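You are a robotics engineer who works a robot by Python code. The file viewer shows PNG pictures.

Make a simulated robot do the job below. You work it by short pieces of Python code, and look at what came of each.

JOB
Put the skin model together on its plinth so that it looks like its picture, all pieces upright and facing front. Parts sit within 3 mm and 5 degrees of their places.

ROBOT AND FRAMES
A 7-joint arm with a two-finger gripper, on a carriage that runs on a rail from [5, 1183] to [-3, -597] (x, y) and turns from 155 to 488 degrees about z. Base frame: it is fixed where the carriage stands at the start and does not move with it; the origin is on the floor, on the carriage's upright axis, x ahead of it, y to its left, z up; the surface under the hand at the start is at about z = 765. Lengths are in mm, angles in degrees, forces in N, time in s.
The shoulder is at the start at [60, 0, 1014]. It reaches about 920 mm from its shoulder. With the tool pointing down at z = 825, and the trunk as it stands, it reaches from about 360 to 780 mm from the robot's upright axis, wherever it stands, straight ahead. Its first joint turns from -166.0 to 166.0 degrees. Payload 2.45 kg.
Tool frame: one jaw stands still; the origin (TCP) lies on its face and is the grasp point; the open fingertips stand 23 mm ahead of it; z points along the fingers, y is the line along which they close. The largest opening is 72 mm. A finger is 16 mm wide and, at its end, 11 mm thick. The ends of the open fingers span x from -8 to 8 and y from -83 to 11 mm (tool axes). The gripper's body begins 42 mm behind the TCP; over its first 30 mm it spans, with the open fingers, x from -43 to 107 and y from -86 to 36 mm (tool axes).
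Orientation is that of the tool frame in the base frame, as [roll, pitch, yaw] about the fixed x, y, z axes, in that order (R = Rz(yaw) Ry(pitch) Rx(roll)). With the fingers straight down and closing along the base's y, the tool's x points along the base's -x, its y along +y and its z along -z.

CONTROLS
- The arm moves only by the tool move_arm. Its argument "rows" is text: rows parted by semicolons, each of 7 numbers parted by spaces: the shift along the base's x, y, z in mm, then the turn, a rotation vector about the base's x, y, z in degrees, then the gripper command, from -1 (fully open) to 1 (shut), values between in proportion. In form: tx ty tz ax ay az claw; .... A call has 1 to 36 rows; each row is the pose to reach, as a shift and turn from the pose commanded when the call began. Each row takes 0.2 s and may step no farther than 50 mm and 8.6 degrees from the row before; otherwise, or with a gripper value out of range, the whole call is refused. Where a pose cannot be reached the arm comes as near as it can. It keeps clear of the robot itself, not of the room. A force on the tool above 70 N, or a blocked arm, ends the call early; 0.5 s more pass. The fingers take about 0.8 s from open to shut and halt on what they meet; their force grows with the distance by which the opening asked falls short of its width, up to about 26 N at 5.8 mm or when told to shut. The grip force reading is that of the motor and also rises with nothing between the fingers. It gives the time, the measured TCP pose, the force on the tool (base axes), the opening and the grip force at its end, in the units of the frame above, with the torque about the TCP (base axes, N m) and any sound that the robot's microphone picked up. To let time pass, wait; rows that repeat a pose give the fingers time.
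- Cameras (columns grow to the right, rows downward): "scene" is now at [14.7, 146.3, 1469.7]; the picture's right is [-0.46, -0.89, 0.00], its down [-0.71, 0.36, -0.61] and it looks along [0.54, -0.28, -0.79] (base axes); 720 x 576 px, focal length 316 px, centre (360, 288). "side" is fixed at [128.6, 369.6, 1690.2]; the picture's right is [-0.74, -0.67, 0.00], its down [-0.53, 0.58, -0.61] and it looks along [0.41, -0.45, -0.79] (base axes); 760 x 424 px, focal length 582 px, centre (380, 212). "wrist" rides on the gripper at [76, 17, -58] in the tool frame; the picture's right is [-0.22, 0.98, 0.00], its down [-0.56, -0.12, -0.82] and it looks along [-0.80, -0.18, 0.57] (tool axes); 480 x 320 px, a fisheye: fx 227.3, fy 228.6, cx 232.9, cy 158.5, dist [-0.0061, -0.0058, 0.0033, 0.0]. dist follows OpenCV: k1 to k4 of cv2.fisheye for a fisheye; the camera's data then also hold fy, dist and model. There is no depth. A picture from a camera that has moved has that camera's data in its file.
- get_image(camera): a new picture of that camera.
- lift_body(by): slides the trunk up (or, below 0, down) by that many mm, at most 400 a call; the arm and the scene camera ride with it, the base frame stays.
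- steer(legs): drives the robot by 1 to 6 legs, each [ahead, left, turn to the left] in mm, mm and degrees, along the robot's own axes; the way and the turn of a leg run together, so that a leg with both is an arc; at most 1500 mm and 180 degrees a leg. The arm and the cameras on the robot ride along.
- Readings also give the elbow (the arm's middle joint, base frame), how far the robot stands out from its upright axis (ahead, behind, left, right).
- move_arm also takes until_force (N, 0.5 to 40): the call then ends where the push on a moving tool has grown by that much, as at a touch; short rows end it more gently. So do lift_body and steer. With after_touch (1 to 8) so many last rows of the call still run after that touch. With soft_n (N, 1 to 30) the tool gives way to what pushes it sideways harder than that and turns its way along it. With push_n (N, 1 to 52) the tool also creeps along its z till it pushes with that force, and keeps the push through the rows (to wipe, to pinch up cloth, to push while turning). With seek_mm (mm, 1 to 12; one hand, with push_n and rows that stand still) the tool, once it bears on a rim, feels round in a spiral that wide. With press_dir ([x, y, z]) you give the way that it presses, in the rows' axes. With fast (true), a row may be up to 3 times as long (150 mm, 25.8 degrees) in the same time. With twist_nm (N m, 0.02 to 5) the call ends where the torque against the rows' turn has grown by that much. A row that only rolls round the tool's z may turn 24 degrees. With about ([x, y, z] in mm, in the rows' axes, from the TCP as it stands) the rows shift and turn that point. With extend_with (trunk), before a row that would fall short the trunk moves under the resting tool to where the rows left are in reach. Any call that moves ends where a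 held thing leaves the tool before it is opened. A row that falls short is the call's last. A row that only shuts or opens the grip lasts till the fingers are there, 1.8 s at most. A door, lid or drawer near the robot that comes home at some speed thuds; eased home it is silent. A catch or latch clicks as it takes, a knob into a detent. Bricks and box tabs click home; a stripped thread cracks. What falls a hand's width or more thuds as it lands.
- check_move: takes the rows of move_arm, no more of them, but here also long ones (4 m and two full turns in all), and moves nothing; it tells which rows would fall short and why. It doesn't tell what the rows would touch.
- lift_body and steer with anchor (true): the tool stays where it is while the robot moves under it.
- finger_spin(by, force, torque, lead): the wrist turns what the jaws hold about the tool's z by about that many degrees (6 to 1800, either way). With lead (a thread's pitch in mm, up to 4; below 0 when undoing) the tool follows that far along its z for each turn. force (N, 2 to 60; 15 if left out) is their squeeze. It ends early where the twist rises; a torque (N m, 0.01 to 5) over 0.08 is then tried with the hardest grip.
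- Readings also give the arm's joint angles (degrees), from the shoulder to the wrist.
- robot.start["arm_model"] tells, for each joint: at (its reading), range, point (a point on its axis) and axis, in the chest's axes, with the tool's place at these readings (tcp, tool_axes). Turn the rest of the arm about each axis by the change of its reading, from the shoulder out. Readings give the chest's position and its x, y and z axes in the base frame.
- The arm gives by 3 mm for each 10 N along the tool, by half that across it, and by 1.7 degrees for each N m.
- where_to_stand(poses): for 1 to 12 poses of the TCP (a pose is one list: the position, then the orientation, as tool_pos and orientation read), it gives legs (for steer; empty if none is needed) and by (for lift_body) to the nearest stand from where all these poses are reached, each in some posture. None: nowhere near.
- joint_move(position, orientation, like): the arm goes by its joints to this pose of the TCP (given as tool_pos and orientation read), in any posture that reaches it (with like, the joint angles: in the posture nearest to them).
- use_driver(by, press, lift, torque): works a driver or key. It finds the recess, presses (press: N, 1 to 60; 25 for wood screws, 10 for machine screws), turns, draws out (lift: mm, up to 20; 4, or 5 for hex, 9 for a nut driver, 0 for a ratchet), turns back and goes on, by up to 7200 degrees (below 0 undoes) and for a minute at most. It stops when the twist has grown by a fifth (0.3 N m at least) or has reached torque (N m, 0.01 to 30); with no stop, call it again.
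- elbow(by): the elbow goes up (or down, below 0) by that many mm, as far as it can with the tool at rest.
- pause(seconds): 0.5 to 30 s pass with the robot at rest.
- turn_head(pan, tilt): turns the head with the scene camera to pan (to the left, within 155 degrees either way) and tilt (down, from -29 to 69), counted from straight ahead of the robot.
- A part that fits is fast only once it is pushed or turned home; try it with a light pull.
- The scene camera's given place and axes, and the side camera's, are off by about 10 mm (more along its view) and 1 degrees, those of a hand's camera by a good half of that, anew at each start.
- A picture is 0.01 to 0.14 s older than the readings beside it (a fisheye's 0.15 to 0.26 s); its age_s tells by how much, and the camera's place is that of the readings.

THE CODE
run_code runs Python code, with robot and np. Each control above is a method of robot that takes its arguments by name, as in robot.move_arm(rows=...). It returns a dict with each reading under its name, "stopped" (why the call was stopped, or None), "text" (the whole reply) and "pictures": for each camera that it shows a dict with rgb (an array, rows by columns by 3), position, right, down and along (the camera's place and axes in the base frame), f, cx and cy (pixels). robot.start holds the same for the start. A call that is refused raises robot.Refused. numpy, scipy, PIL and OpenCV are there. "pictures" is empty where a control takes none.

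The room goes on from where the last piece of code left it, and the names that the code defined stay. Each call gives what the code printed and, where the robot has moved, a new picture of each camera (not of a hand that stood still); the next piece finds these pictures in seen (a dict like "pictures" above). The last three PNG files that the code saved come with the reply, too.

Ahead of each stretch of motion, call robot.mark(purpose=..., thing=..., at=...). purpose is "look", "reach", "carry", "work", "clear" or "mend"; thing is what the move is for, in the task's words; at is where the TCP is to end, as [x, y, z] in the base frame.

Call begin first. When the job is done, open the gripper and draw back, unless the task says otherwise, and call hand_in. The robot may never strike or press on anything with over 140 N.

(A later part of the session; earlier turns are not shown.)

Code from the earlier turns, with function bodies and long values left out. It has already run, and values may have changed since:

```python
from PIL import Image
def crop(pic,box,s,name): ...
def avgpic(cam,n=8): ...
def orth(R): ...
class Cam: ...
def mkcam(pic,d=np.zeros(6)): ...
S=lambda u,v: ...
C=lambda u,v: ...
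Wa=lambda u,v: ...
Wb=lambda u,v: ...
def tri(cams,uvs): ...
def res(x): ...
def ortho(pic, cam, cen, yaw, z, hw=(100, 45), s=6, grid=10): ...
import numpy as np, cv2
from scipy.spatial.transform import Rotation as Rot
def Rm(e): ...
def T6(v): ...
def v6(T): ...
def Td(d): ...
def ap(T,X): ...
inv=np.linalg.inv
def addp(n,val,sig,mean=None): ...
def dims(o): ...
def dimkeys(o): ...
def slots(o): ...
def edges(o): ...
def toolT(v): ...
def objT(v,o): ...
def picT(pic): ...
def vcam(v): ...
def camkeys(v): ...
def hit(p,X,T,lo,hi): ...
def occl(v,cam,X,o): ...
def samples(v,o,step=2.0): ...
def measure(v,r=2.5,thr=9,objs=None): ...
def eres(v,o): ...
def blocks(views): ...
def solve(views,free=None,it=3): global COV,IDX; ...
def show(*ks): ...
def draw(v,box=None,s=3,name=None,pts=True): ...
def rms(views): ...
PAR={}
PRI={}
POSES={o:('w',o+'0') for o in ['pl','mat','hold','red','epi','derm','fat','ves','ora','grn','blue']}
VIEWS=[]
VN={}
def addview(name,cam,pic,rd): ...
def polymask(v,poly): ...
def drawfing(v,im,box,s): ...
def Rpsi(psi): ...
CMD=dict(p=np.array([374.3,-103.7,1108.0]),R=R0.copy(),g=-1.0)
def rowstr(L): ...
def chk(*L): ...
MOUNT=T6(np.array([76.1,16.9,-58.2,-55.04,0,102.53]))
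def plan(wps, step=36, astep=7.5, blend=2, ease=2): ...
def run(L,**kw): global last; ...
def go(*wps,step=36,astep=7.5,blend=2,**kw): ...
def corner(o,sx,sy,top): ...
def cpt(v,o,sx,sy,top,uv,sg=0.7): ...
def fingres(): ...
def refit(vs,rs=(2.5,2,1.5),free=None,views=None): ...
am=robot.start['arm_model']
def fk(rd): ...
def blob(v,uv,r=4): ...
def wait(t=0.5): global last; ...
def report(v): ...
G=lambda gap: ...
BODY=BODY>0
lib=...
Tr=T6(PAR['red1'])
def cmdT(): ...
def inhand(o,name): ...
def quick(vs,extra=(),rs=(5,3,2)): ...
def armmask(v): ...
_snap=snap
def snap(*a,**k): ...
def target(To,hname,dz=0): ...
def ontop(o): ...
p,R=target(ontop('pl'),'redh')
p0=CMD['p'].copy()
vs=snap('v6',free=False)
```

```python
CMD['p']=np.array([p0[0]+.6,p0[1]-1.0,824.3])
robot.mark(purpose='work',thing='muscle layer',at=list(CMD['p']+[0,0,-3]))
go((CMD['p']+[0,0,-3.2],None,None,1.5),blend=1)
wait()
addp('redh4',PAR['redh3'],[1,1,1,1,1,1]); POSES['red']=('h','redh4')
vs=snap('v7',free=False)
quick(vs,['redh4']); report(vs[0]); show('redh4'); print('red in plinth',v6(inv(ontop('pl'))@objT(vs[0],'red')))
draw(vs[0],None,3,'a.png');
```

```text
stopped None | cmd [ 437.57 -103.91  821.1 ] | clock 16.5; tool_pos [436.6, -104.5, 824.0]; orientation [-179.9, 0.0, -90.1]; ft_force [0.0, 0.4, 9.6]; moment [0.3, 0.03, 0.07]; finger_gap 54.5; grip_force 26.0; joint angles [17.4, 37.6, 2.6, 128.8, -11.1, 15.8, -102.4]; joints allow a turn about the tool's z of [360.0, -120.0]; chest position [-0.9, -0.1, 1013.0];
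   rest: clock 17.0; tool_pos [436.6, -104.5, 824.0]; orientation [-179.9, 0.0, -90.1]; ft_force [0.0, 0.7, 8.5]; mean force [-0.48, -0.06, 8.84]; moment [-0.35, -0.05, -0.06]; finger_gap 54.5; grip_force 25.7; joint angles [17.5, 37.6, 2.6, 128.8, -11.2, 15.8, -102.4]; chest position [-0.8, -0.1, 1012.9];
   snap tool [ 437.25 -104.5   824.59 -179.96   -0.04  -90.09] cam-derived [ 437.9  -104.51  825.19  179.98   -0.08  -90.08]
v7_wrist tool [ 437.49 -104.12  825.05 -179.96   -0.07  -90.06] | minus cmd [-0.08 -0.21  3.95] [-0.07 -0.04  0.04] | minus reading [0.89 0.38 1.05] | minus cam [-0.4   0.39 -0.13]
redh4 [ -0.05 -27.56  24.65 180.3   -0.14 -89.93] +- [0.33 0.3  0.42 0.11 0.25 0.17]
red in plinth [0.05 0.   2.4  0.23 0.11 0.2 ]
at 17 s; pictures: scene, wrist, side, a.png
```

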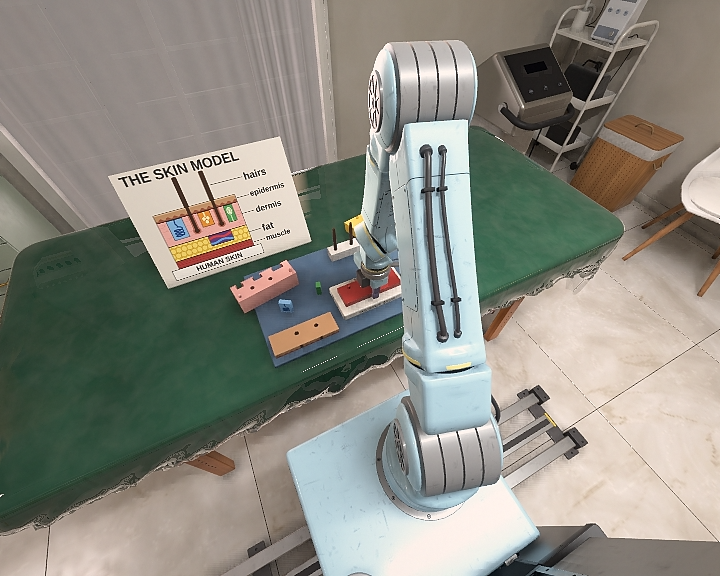

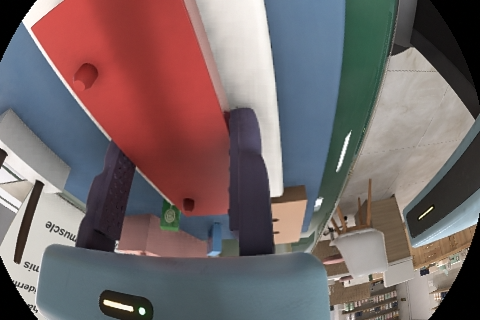

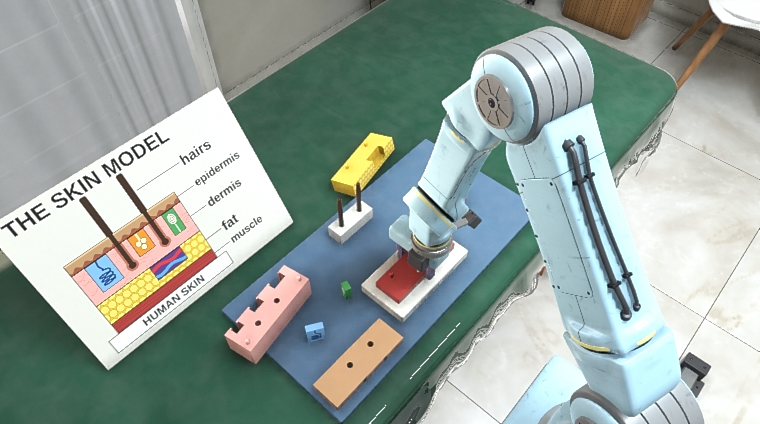

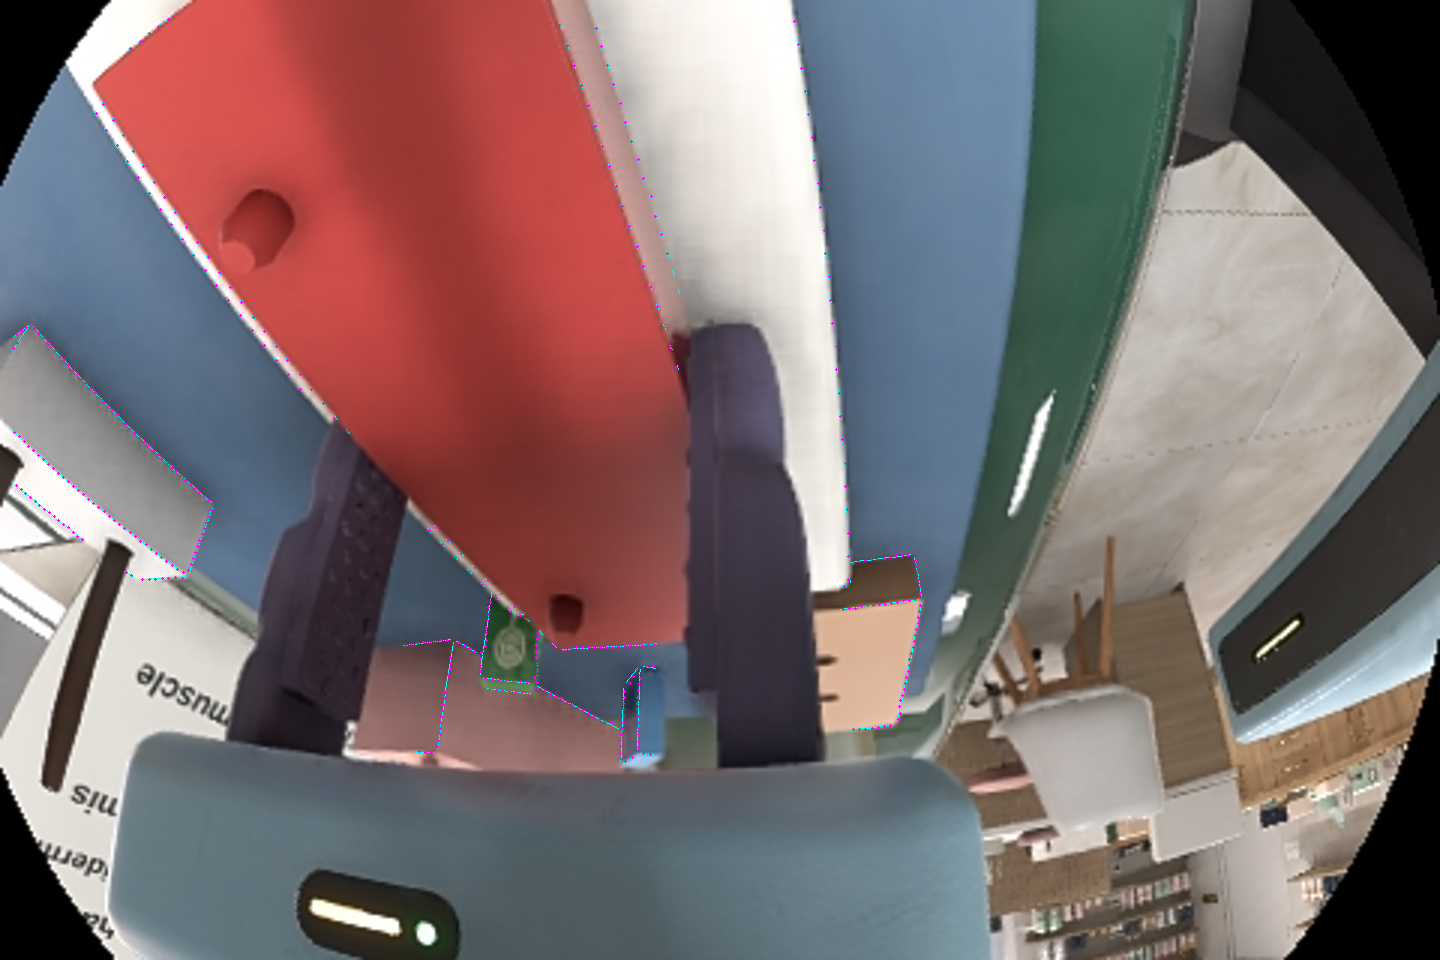

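```python
def release(o,name,v):
    addp(name,v6(objT(v,o)),[2,2,2,.5,.5,2]); POSES[o]=('w',name)
release('red','redF',vs[0])
robot.mark(purpose='clear',thing='muscle layer',at=[436,-104,875])
q=CMD['p']+[0,0,2.5]
run([(q,CMD['R'],G(62)),(q+[-1,0,1],CMD['R'],G(64))])
if last['finger_gap']>58:
    show('fat0'); Tf=T6(PAR['fat0']); Rf=Tf[:3,:3]@Rpsi(90)
    pg=ap(Tf,[-27.85-1,9.5,28]); pre=ap(Tf,[-27.85-4,9.5,75])
    robot.mark(purpose='reach',thing='fat layer',at=list(pg))
    go((CMD['p']+[-.5,0,55],None,G(68),28),([530,-215,900],None,-1),(ap(Tf,[-45,9.5,110]),Rf),(pre,Rf,None,25))
    wait()
    vs=snap('v8'); quick(vs,['redF']); report(vs[0]); show('fat0','redF','pl0','H_red','d_pl'); rms(vs)
    draw(vs[0],None,3,'a.png'); draw(vs[1],(330,170,510,330),6,'b.png');
```

```text
stopped None | cmd [ 436.57 -103.91  824.6 ] | clock 17.9; tool_pos [435.9, -103.7, 825.1]; orientation [-179.9, 0.0, -90.1]; ft_force [-0.4, -0.5, -0.5]; moment [0.02, 0.03, -0.04]; finger_gap 63.5; grip_force 0.0; joint angles [17.6, 37.4, 2.6, 129.1, -11.2, 15.7, -102.4]; joints allow a turn about the tool's z of [360.0, -120.0]; chest position [-0.5, -0.2, 1012.8];
fat0 [ 714.42 -238.69  772.      0.01   12.     11.13] +- [0.66 0.69 0.52 0.13 0.22 0.2 ]
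stopped None | cmd [ 697.32 -232.39  851.99] | clock 21.4; tool_pos [696.4, -232.7, 851.2]; orientation [168.1, -0.1, -78.9]; ft_force [0.0, -0.3, -0.8]; moment [0.02, 0.01, -0.02]; finger_gap 70.7; grip_force 0.0; joint angles [19.7, 70.2, 3.7, 41.9, -37.7, 94.1, -144.7]; joints allow a turn about the tool's z of [360.0, -30.0]; chest position [-0.4, -0.2, 1012.9];
   rest: clock 21.9; tool_pos [696.3, -232.8, 851.5]; orientation [168.1, -0.1, -78.9]; ft_force [-0.3, 0.2, 0.9]; mean force [0.12, 0.03, 0.1]; moment [-0.02, -0.01, -0.04]; finger_gap 70.7; grip_force 0.0; joint angles [19.7, 70.1, 3.7, 41.9, -37.7, 94.0, -144.7]; chest position [-0.5, -0.2, 1012.9];
   snap tool [ 696.82 -232.25  852.52  168.12   -0.05  -78.86] cam-derived [ 696.83 -231.57  854.06  168.14   -0.01  -78.81]
v8_wrist tool [ 696.39 -232.29  852.36  168.18    0.03  -78.92] | minus cmd [-0.93  0.1   0.37] [ 0.05 -0.17 -0.05] | minus reading [0.09 0.51 0.86] | minus cam [-0.44 -0.72 -1.7 ]
fat0 [ 715.34 -238.65  771.78   -0.02   12.01   11.14] +- [0.45 0.5  0.46 0.1  0.16 0.14]
redF [ 465.16 -103.75  799.82    0.16    0.17   -0.03] +- [0.4  0.4  0.44 0.12 0.25 0.2 ]
pl0 [ 465.15 -104.04  778.19    0.02   -0.01   -0.28] +- [0.3  0.33 0.42 0.04 0.04 0.09]
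H_red [15.05] +- [0.11]
d_pl [ 99.43 188.78  19.82] +- [0.18 0.28 0.11]
v8_wrist wrist {'pl': (133, 0.68), 'hold': (67, 0.13), 'red': (163, 0.18), 'epi': (88, 0.24), 'derm': (3, 0.04), 'fat': (113, 0.18), 'ves': (87, 0.11), 'grn': (28, 0.19), 'blue': (27, 0.27)}
v8_side side {'pl': (151, 0.12), 'hold': (75, 0.07), 'red': (102, 0.08), 'epi': (133, 0.05), 'derm': (217, 0.07), 'fat': (85, 0.11), 'ves': (9, 0.2), 'grn': (24, 0.23), 'blue': (25, 0.13)}
v8_scene scene {'pl': (66, 0.15), 'hold': (45, 0.06), 'red': (39, 0.09), 'epi': (106, 0.07), 'derm': (120, 0.07), 'fat': (20, 0.09), 'grn': (12, 0.17), 'blue': (20, 0.12)}
at 22 s; pictures: scene, wrist, side, a.png, b.png
```

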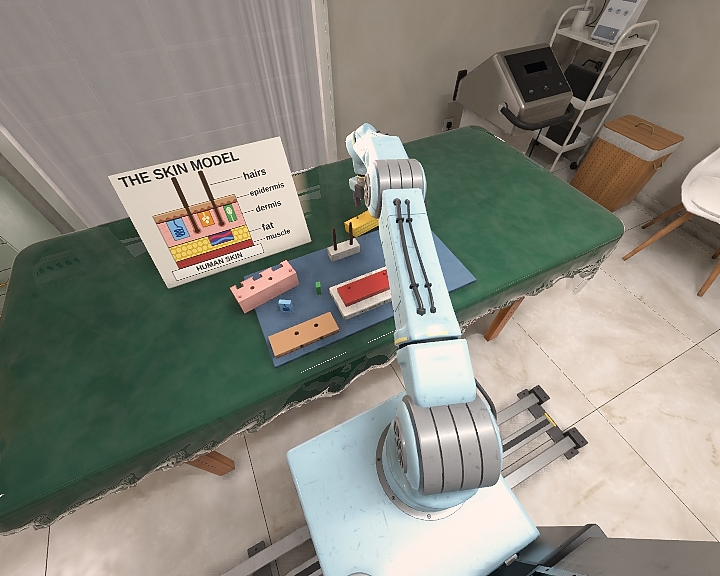

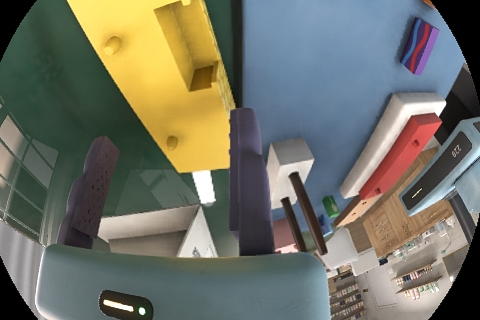

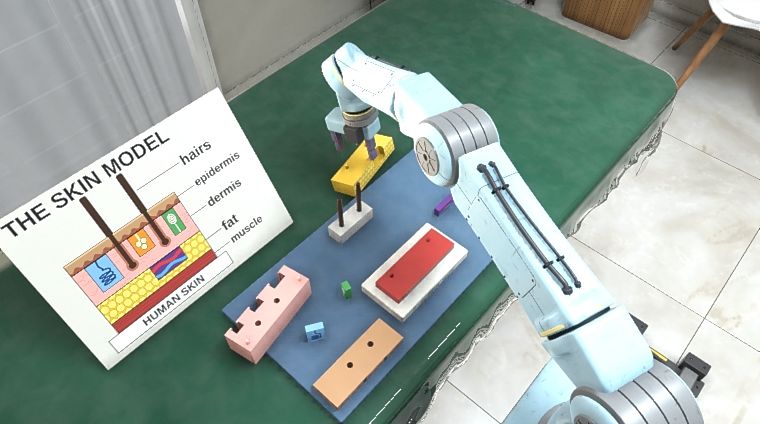

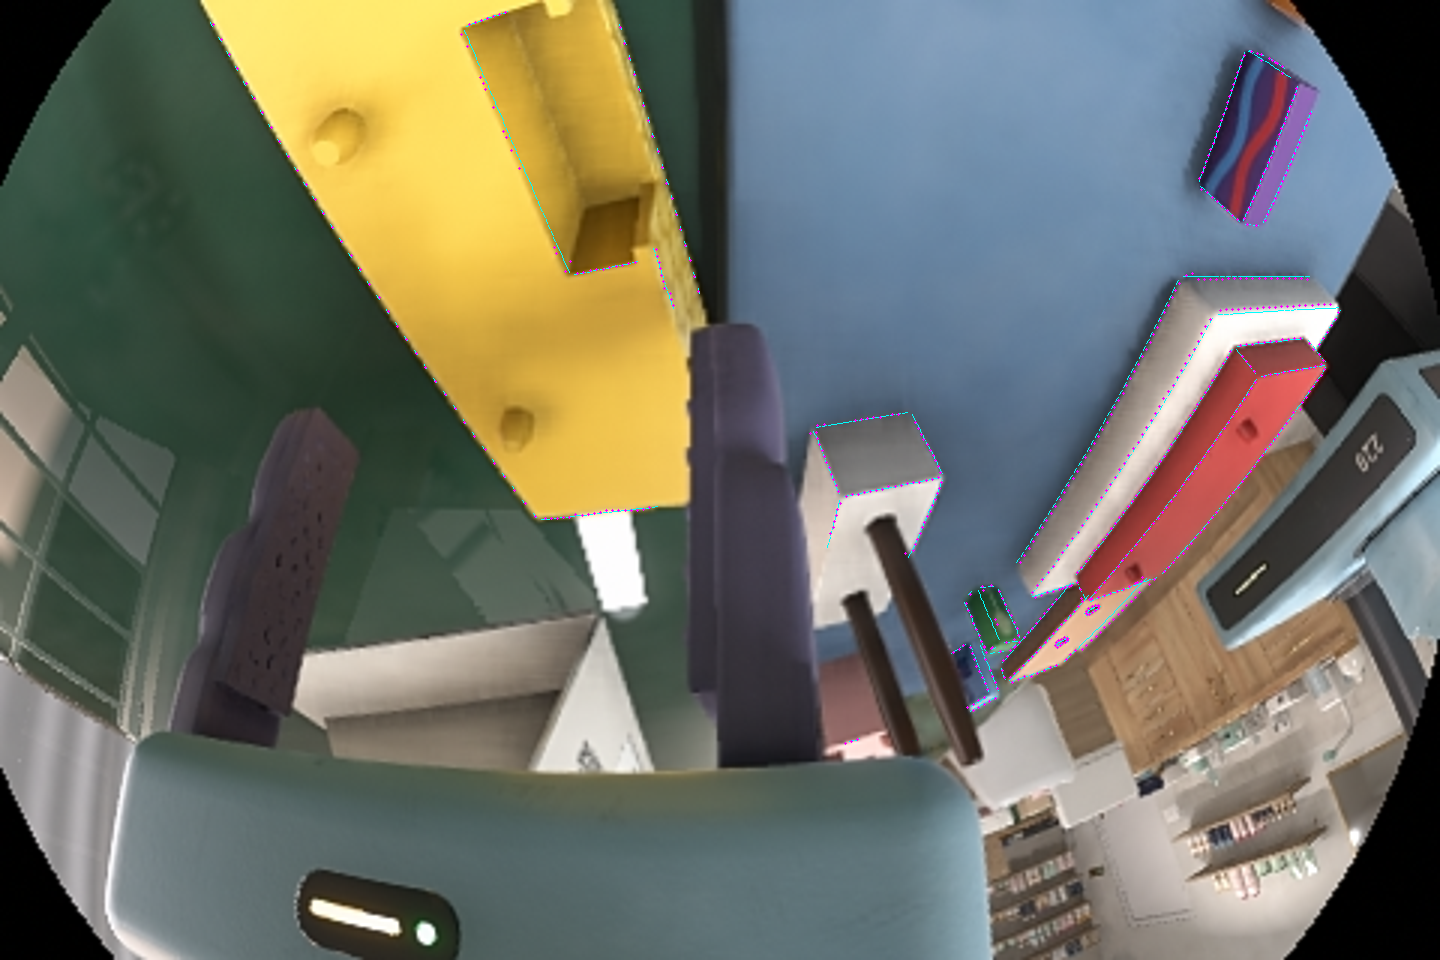

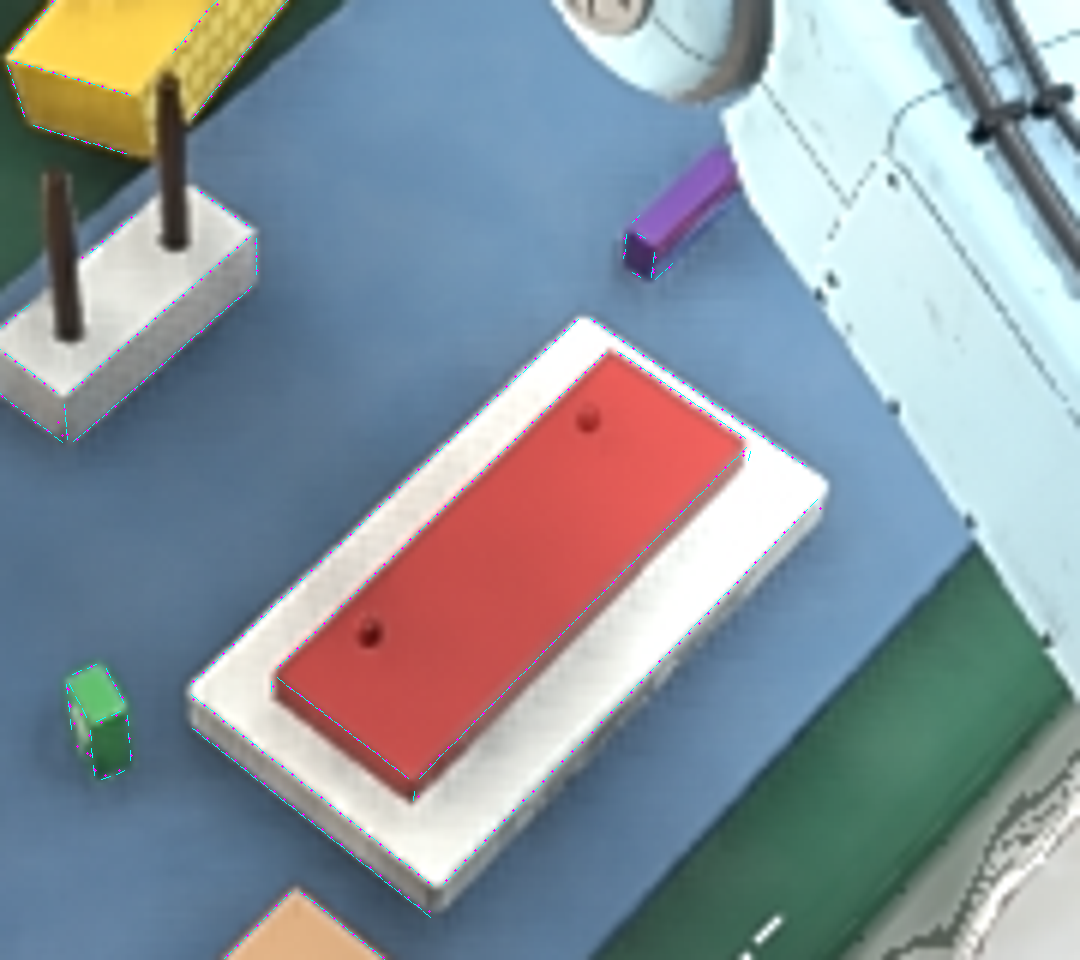

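```python
lib=lib.replace("(0.6 if o=='mat' else 1)","(0.35 if o=='pl' else 1)"); exec(lib)
solve(VIEWS,it=2); v=vs[0]; report(v)
def orthoT(v,T,z,cen=(0,0),hw=(90,32),s=7,grid=5):
    u=(np.arange(int(2*hw[0]*s))+.5)/s-hw[0]; w=(np.arange(int(2*hw[1]*s))+.5)/s-hw[1]; U,V=np.meshgrid(u,w)
    uv=(vcam(v).proj(ap(T,np.c_[cen[0]-V.ravel(),cen[1]-U.ravel(),np.full(U.size,z)]))-.5).astype(np.float32)
    im=cv2.remap(v['pic']['rgb'],uv[:,0].reshape(U.shape),uv[:,1].reshape(U.shape),cv2.INTER_CUBIC)
    for gx in np.arange(-(hw[0]//grid)*grid,hw[0]+1,grid):
        for gy in np.arange(-(hw[1]//grid)*grid,hw[1]+1,grid): cv2.circle(im,(int((gx+hw[0])*s),int((gy+hw[1])*s)),4 if gx==gy==0 else 1,(0,120,255),-1)
    return im
Tf=T6(PAR['fat0']); Image.fromarray(orthoT(v,Tf,dims('fat')[2],(-20,-22),(35,15),18)).save('a.png'); show('slab','slot','s_ves','d_ves')
off=toolT(v)[:3,3]-CMD['p']; Rf=Tf[:3,:3]@Rpsi(90); hw=PAR['slab'][0]/2
go((ap(Tf,[-hw-2.5,10.5,55])-off,Rf,G(65),12),(ap(Tf,[-hw-1.5,10.5,33])-off,Rf,None,8),blend=1,until_force=8)
if not last['stopped']:
    q=ap(Tf,[-hw-.2,10.5,33])-off
    run([(q,Rf,G(54)),(q,Rf,1),(q,Rf,1)])
```

```text
v8_wrist tool [ 696.43 -232.31  852.26  168.17    0.03  -78.89] | minus cmd [-0.89  0.08  0.27] [ 0.05 -0.16 -0.02] | minus reading [0.13 0.49 0.76] | minus cam [-0.39 -0.74 -1.8 ]
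slab [ 55.3  160.14] +- [0.09 0.23]
slot [16.21  3.    3.  ] +- [0.11 0.5  0.5 ]
s_ves [-22.03  49.55  22.  ] +- [0.24 0.17 1.  ]
d_ves [11.71 47.41 21.02] +- [0.15 0.16 0.12]
stopped None | cmd [ 693.06 -232.57  809.78] | clock 24.0; tool_pos [694.4, -233.2, 810.0]; orientation [168.1, -0.1, -79.0]; ft_force [0.3, 0.9, -0.5]; moment [-0.03, 0.0, 0.01]; finger_gap 66.5; grip_force 0.0; joint angles [20.0, 73.1, 4.2, 43.1, -36.4, 88.9, -141.9]; joints allow a turn about the tool's z of [350.0, -30.0]; chest position [-0.5, -0.2, 1012.9];
stopped None | cmd [ 694.31 -232.32  809.51] | clock 24.9; tool_pos [694.6, -233.0, 810.2]; orientation [168.2, -0.1, -79.0]; ft_force [0.1, 0.0, 2.6]; mean force [0.24, -0.6, 2.51]; moment [0.09, -0.03, 0.02]; finger_gap 54.5; grip_force 25.1; joint angles [19.9, 73.3, 4.3, 42.5, -36.4, 89.1, -142.0]; joints allow a turn about the tool's z of [350.0, -30.0]; chest position [-0.7, -0.2, 1012.9];
at 25 s; pictures: scene, wrist, side, a.png
```

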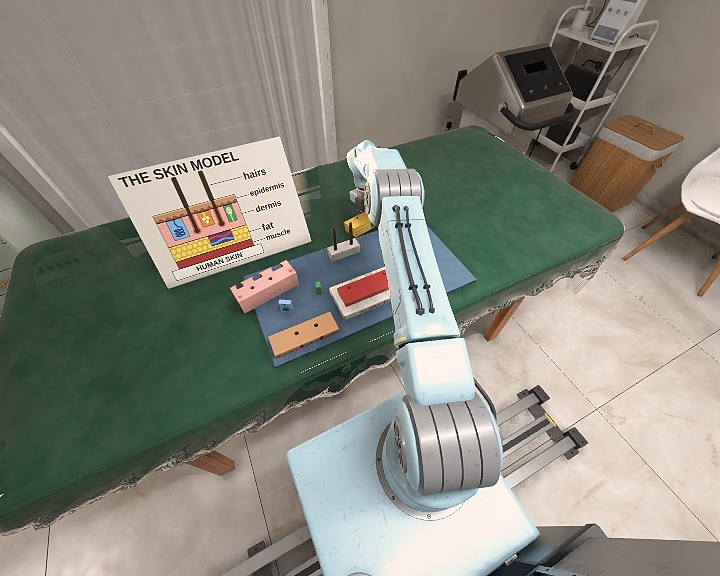

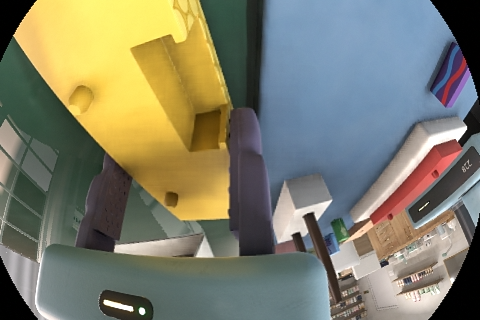

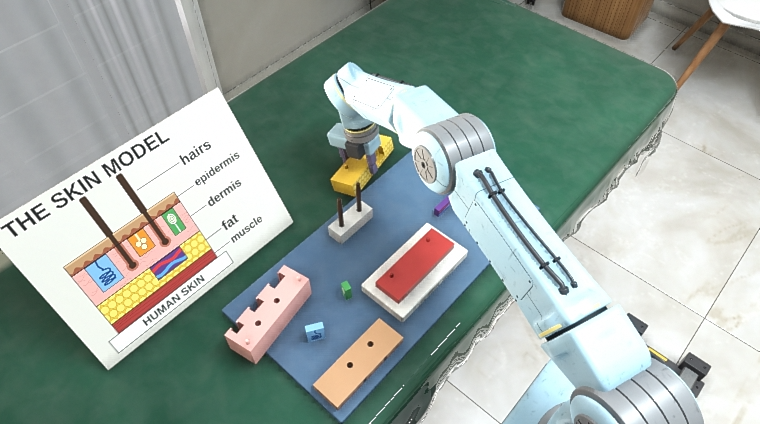

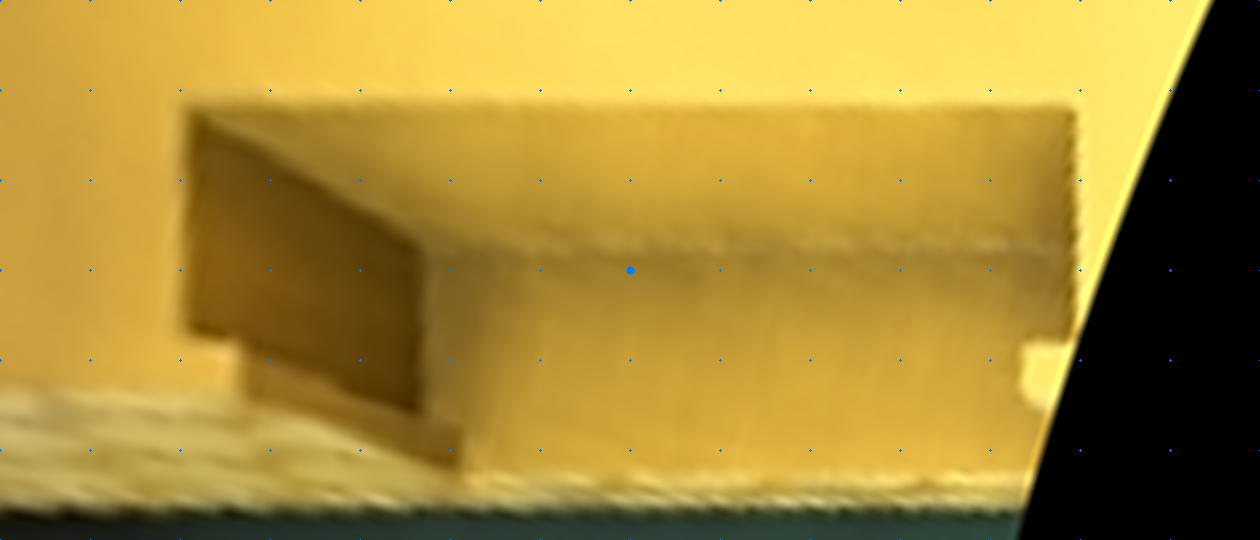

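```python
inhand('fat','fath')
vs=snap('v9',('wrist',)); quick(vs,['fath']); show('fath','slab','H_fat','slot'); report(vs[0])
def edgerep(v,o):
    I=v['M'][o][0]; r=eres(v,o); E=edges(o)
    for i in np.unique(I): print('  ',v['name'],o,i,E[i,0],E[i,1],(I==i).sum(),'mean %.2f sd %.2f'%(np.median(r[I==i]),r[I==i].std()))
edgerep(vs[0],'fat'); edgerep(VN['v8_wrist'],'fat')
draw(vs[0],(0,0,270,240),5,'a.png');
```

```text
snap tool [ 694.87 -232.09  810.37  168.21   -0.08  -79.01] cam-derived [ 695.7  -230.97  811.4   168.23   -0.06  -79.02]
fath [  10.07  -27.89   33.24 -179.98    0.4   -89.88] +- [0.4  0.3  0.43 0.1  0.18 0.18]
slab [ 55.26 160.1 ] +- [0.09 0.22]
H_fat [31.36] +- [0.13]
slot [16.3  3.   3. ] +- [0.11 0.5  0.5 ]
v9_wrist tool [ 695.01 -232.16  809.91  168.24    0.04  -79.  ] | minus cmd [0.7  0.16 0.4 ] [ 0.09 -0.31 -0.15] | minus reading [ 0.41  0.84 -0.29] | minus cam [-0.7  -1.2  -1.49]
   v9_wrist fat 0 [ 27.63 -80.05  31.36] [27.63 80.05 31.36] 29 mean 0.23 sd 0.30
   v9_wrist fat 2 [-27.63  80.05  31.36] [27.63 80.05 31.36] 20 mean -0.01 sd 0.38
   v9_wrist fat 6 [-27.63 -80.05   0.  ] [-27.63  80.05   0.  ] 15 mean -0.33 sd 0.33
   v9_wrist fat 12 [-11.33 -46.86  31.36] [-11.33   2.77  31.36] 2 mean -1.47 sd 0.22
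   v9_wrist fat 13 [-24.63 -46.86  31.36] [-11.33 -46.86  31.36] 20 mean -0.03 sd 0.15
   v9_wrist fat 14 [-24.63   2.77  31.36] [-11.33   2.77  31.36] 14 mean 0.02 sd 0.39
   v9_wrist fat 15 [-27.63 -43.86  31.36] [-27.63 -80.05  31.36] 10 mean -0.40 sd 0.70
   v8_wrist fat 0 [ 27.63 -80.05  31.36] [27.63 80.05 31.36] 36 mean 0.07 sd 0.20
   v8_wrist fat 2 [-27.63  80.05  31.36] [27.63 80.05 31.36] 18 mean -0.04 sd 0.27
   v8_wrist fat 6 [-27.63 -80.05   0.  ] [-27.63  80.05   0.  ] 18 mean -0.06 sd 0.09
   v8_wrist fat 11 [-27.63  80.05  31.36] [-27.63  -0.23  31.36] 10 mean -0.48 sd 0.40
   v8_wrist fat 12 [-11.33 -46.86  31.36] [-11.33   2.77  31.36] 14 mean -0.90 sd 0.79
   v8_wrist fat 13 [-24.63 -46.86  31.36] [-11.33 -46.86  31.36] 7 mean 0.05 sd 0.06
   v8_wrist fat 14 [-24.63   2.77  31.36] [-11.33   2.77  31.36] 10 mean -0.03 sd 0.13
at 25 s; pictures: a.png
```

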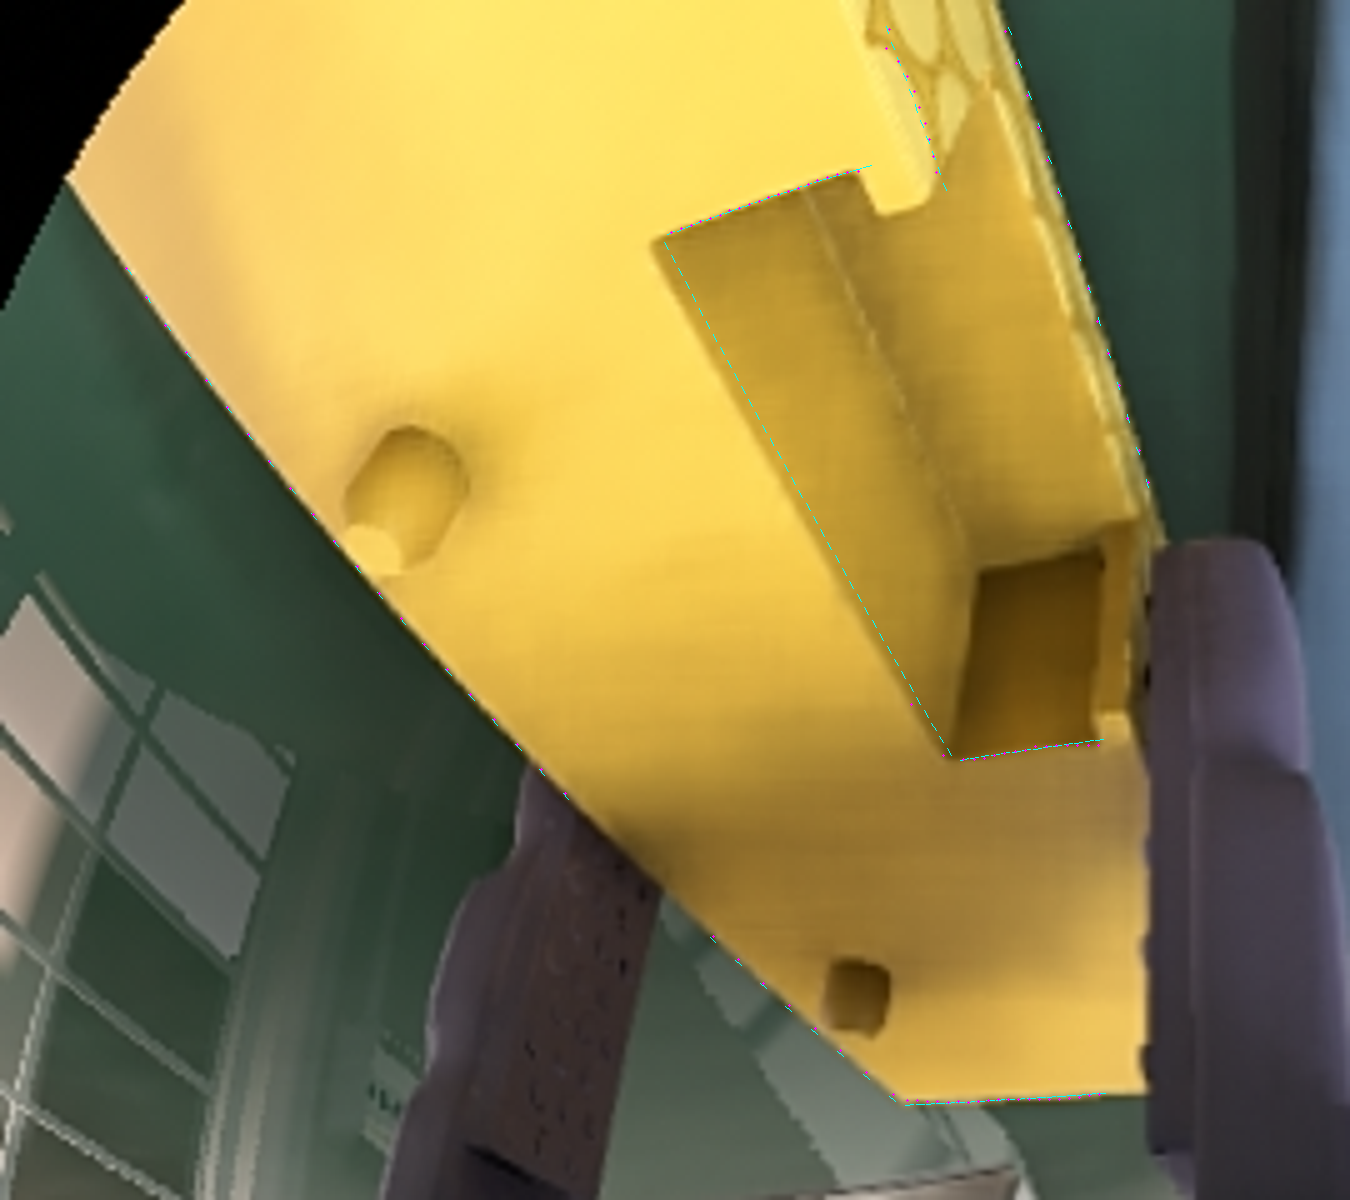

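```python
PAR['slot'][:]=[16.9,3.3,3]; PRI['slot'][0][:]=[16.8,3.3,3]
refit([VN['v8_wrist'],VN['v9_wrist']],(2.5,1.5)); show('slot','fath','redF')
p,R=target(ontop('red'),'fath'); print(p,v6(np.c_[R,p]))
robot.mark(purpose='carry',thing='fat layer',at=list(p))
go((CMD['p']+[3,0,45],None,None,25),([545,-228,890],Rpsi(93)),(p+[0,0,34],Rpsi(89.9)),(p+[0,0,13],None,None,14))
wait()
addp('fath2',PAR['fath'],[1,1,1,1,1,1]); POSES['fat']=('h','fath2')
vs=snap('v10'); quick(vs,['fath2']); show('fath','fath2','redF','pl0'); report(vs[0]); rms(vs)
print('fat on red',v6(inv(ontop('red'))@objT(vs[0],'fat')))
draw(vs[0],None,3,'a.png'); draw(vs[1],(330,170,510,330),6,'b.png');
```

```text
slot [16.7  3.3  3. ] +- [0.08 0.5  0.5 ]
fath [  10.22  -27.91   33.08 -180.     -0.01  -89.7 ] +- [0.4  0.3  0.42 0.1  0.16 0.17]
redF [ 465.18 -103.87  800.      0.09    0.17    0.15] +- [0.39 0.38 0.43 0.08 0.17 0.15]
[437.19 -93.87 848.35] [ 437.19  -93.87  848.35 -179.99    0.    -89.54]
stopped None | cmd [437.19 -93.87 861.35] | clock 28.3; tool_pos [436.6, -94.0, 862.0]; orientation [179.9, 0.0, -90.0]; ft_force [0.3, 0.0, -2.0]; moment [0.03, 0.06, 0.02]; finger_gap 54.5; grip_force 25.9; joint angles [18.3, 32.0, 5.4, 129.2, -14.4, 22.2, -101.1]; joints allow a turn about the tool's z of [360.0, -110.0]; chest position [-0.4, -0.3, 1012.4];
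   rest: clock 28.8; tool_pos [436.8, -94.0, 862.2]; orientation [-180.0, 0.0, -89.9]; ft_force [0.3, -0.3, -2.4]; mean force [0.26, 0.21, -2.0]; moment [0.02, 0.05, 0.01]; finger_gap 54.5; grip_force 25.6; joint angles [18.3, 32.0, 5.4, 129.2, -14.4, 22.2, -101.1]; chest position [-0.4, -0.2, 1012.4];
   snap tool [ 436.97  -93.53  861.77 -180.     -0.02  -89.92] cam-derived [ 436.92  -92.72  861.75 -179.99   -0.04  -89.93]
fath [  10.27  -27.91   33.06 -179.99   -0.14  -89.71] +- [0.35 0.29 0.39 0.09 0.15 0.16]
fath2 [   9.99  -27.61   33.27 -179.87   -0.78  -90.46] +- [0.34 0.27 0.38 0.09 0.13 0.13]
redF [ 465.41 -104.04  800.11    0.1     0.18    0.12] +- [0.31 0.34 0.4  0.08 0.16 0.13]
pl0 [ 465.03 -103.96  778.1    -0.     -0.     -0.24] +- [0.32 0.37 0.39 0.05 0.05 0.14]
v10_wrist tool [436.86 -93.9  862.07 179.98  -0.04 -90.01] | minus cmd [-0.33 -0.03  0.72] [-0.04  0.02  0.09] | minus reading [ 0.06  0.1  -0.13] | minus cam [-0.06 -1.18  0.31]
v10_wrist wrist {'pl': (24, 0.2), 'hold': (139, 0.08), 'red': (27, 0.16), 'epi': (63, 0.13), 'derm': (137, 0.18), 'fat': (148, 0.08), 'blue': (17, 0.17)}
v10_side side {'pl': (98, 0.22), 'hold': (65, 0.11), 'red': (45, 0.25), 'epi': (133, 0.06), 'derm': (217, 0.07), 'fat': (74, 0.22), 'grn': (21, 0.25), 'blue': (27, 0.13)}
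v10_scene scene {'pl': (57, 0.35), 'hold': (16, 0.11), 'red': (21, 0.67), 'epi': (106, 0.06), 'derm': (120, 0.07), 'fat': (34, 0.1), 'grn': (12, 0.17), 'blue': (21, 0.12)}
fat on red [-0.95  0.13 13.43  0.09  0.8   0.33]
at 29 s; pictures: scene, wrist, side, a.png, b.png
```

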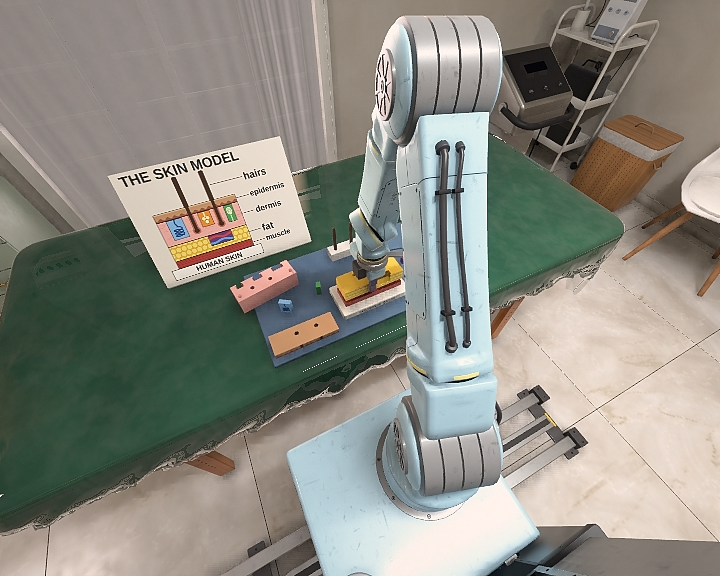

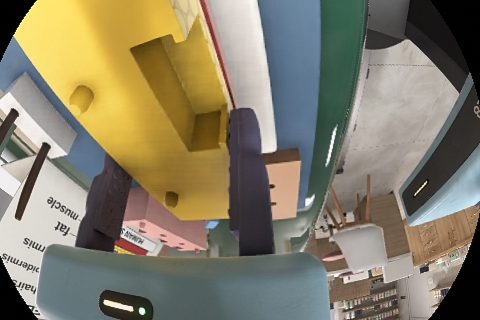

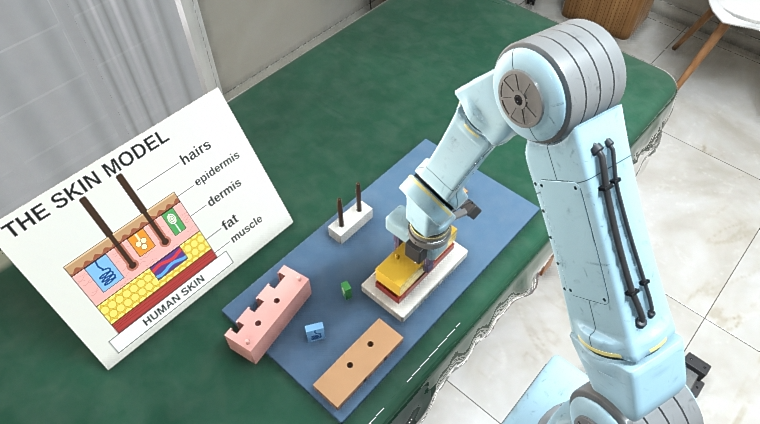

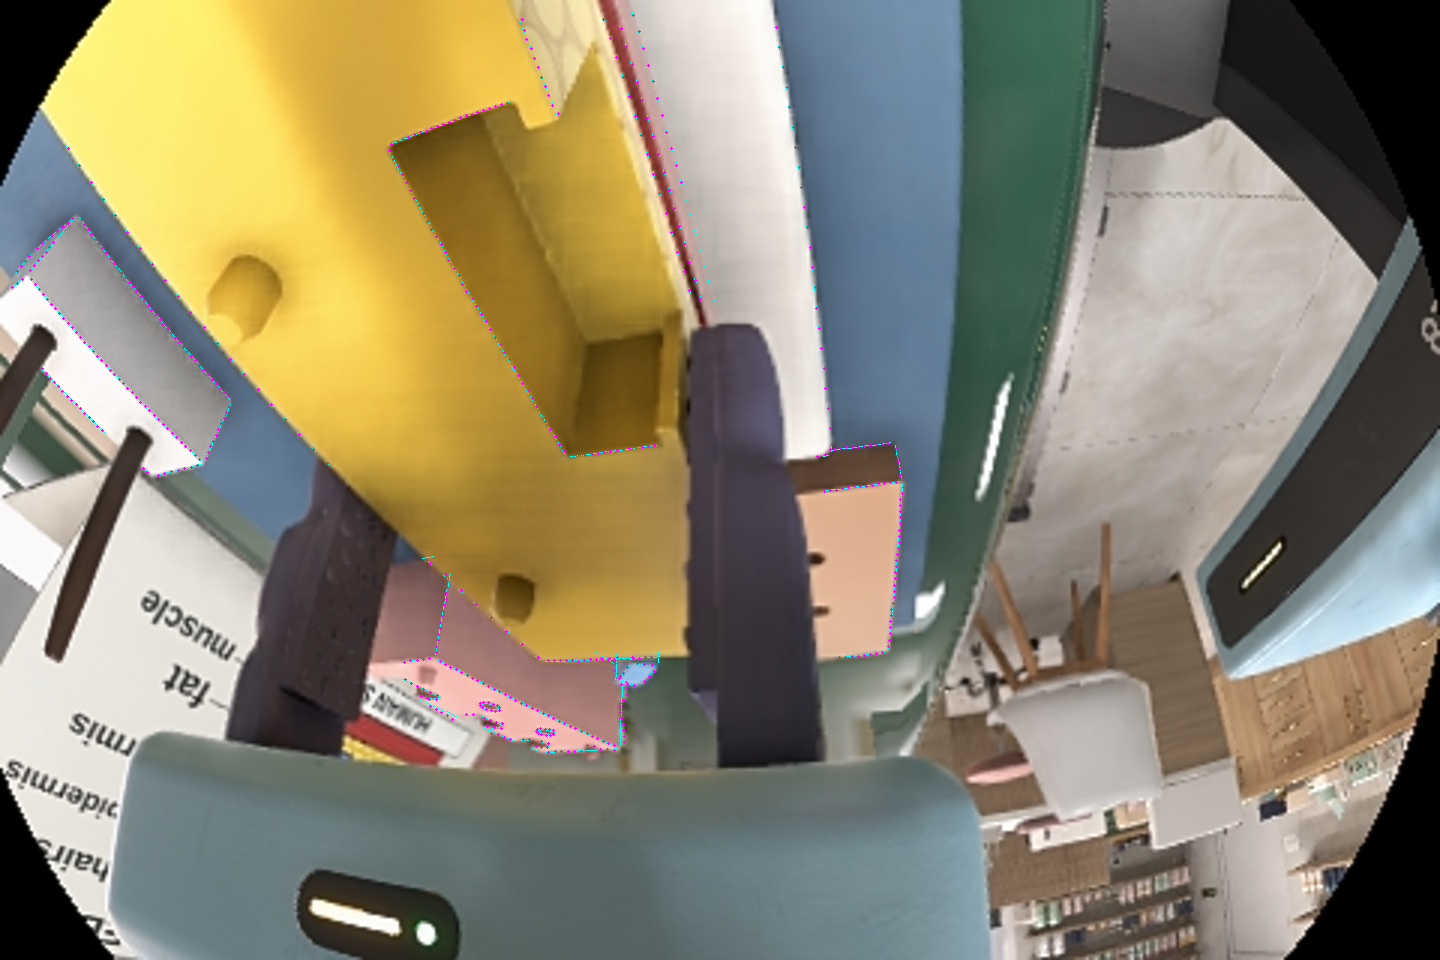

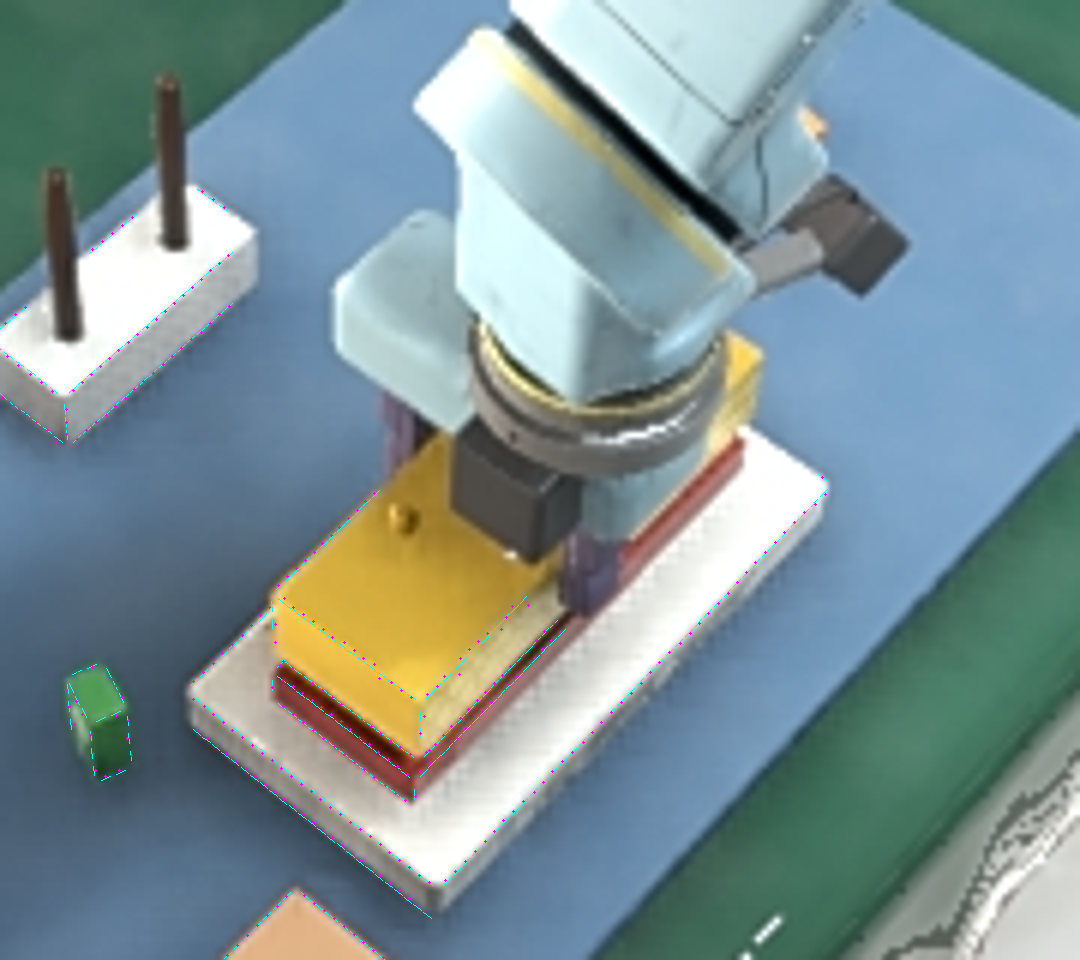

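```python
_run=run
def run(L,**kw):
    p_start=CMD['p'].copy(); r=_run(L,**kw)
    if r['stopped']:
        m=(np.array(r['tool_pos'])+(picT(robot.get_image(camera='wrist')['pictures']['wrist'])@inv(MOUNT))[:3,3])/2
        Ps=np.array([p_start]+[l[0] for l in L]); D=np.vstack([np.linspace(a,b,60) for a,b in zip(Ps[:-1],Ps[1:])])
        CMD['p']=D[np.argmin(np.linalg.norm(D-m,axis=1))]; print('   cmd now',CMD['p'])
    return r
p0=CMD['p'].copy()
go((p0+[.7,-.1,-3],Rpsi(89.8),None,4),(p0+[.7,-.1,-14.8],None,None,2.5),blend=1,until_force=14)
wait()
addp('fath3',PAR['fath2'],[1,1,1,1,1,1]); POSES['fat']=('h','fath3')
vs=snap('v11',free=False); quick(vs,['fath3']); report(vs[0]); print('fat on red',v6(inv(ontop('red'))@objT(vs[0],'fat')))
```

```text
stopped None | cmd [437.89 -93.97 846.55] | clock 30.4; tool_pos [437.5, -94.3, 849.5]; orientation [-179.5, 0.0, -89.9]; ft_force [-1.8, -0.4, 4.9]; moment [0.0, -0.28, -0.02]; finger_gap 54.5; grip_force 25.4; joint angles [18.0, 33.8, 5.0, 129.4, -14.1, 19.1, -99.9]; joints allow a turn about the tool's z of [360.0, -120.0]; chest position [-0.8, -0.2, 1012.6];
   rest: clock 30.9; tool_pos [437.5, -94.3, 849.4]; orientation [-179.4, 0.0, -89.9]; ft_force [-1.5, -0.5, 4.3]; mean force [-1.44, -0.12, 4.61]; moment [0.07, -0.22, -0.04]; finger_gap 54.5; grip_force 25.8; joint angles [18.0, 33.8, 5.0, 129.5, -14.1, 19.1, -99.9]; chest position [-0.7, -0.2, 1012.4];
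   snap tool [ 437.91  -93.96  848.99 -179.42   -0.07  -89.9 ] cam-derived [ 438.32  -93.61  848.58 -179.44   -0.14  -89.89]
v11_wrist tool [ 437.64  -94.06  849.22 -179.43   -0.03  -89.96] | minus cmd [-0.24 -0.09  2.67] [-0.03 -0.57  0.24] | minus reading [ 0.14  0.24 -0.18] | minus cam [-0.68 -0.44  0.65]
fat on red [0.26 0.12 0.76 0.17 0.14 0.33]
at 31 s; pictures: scene, wrist, side
```

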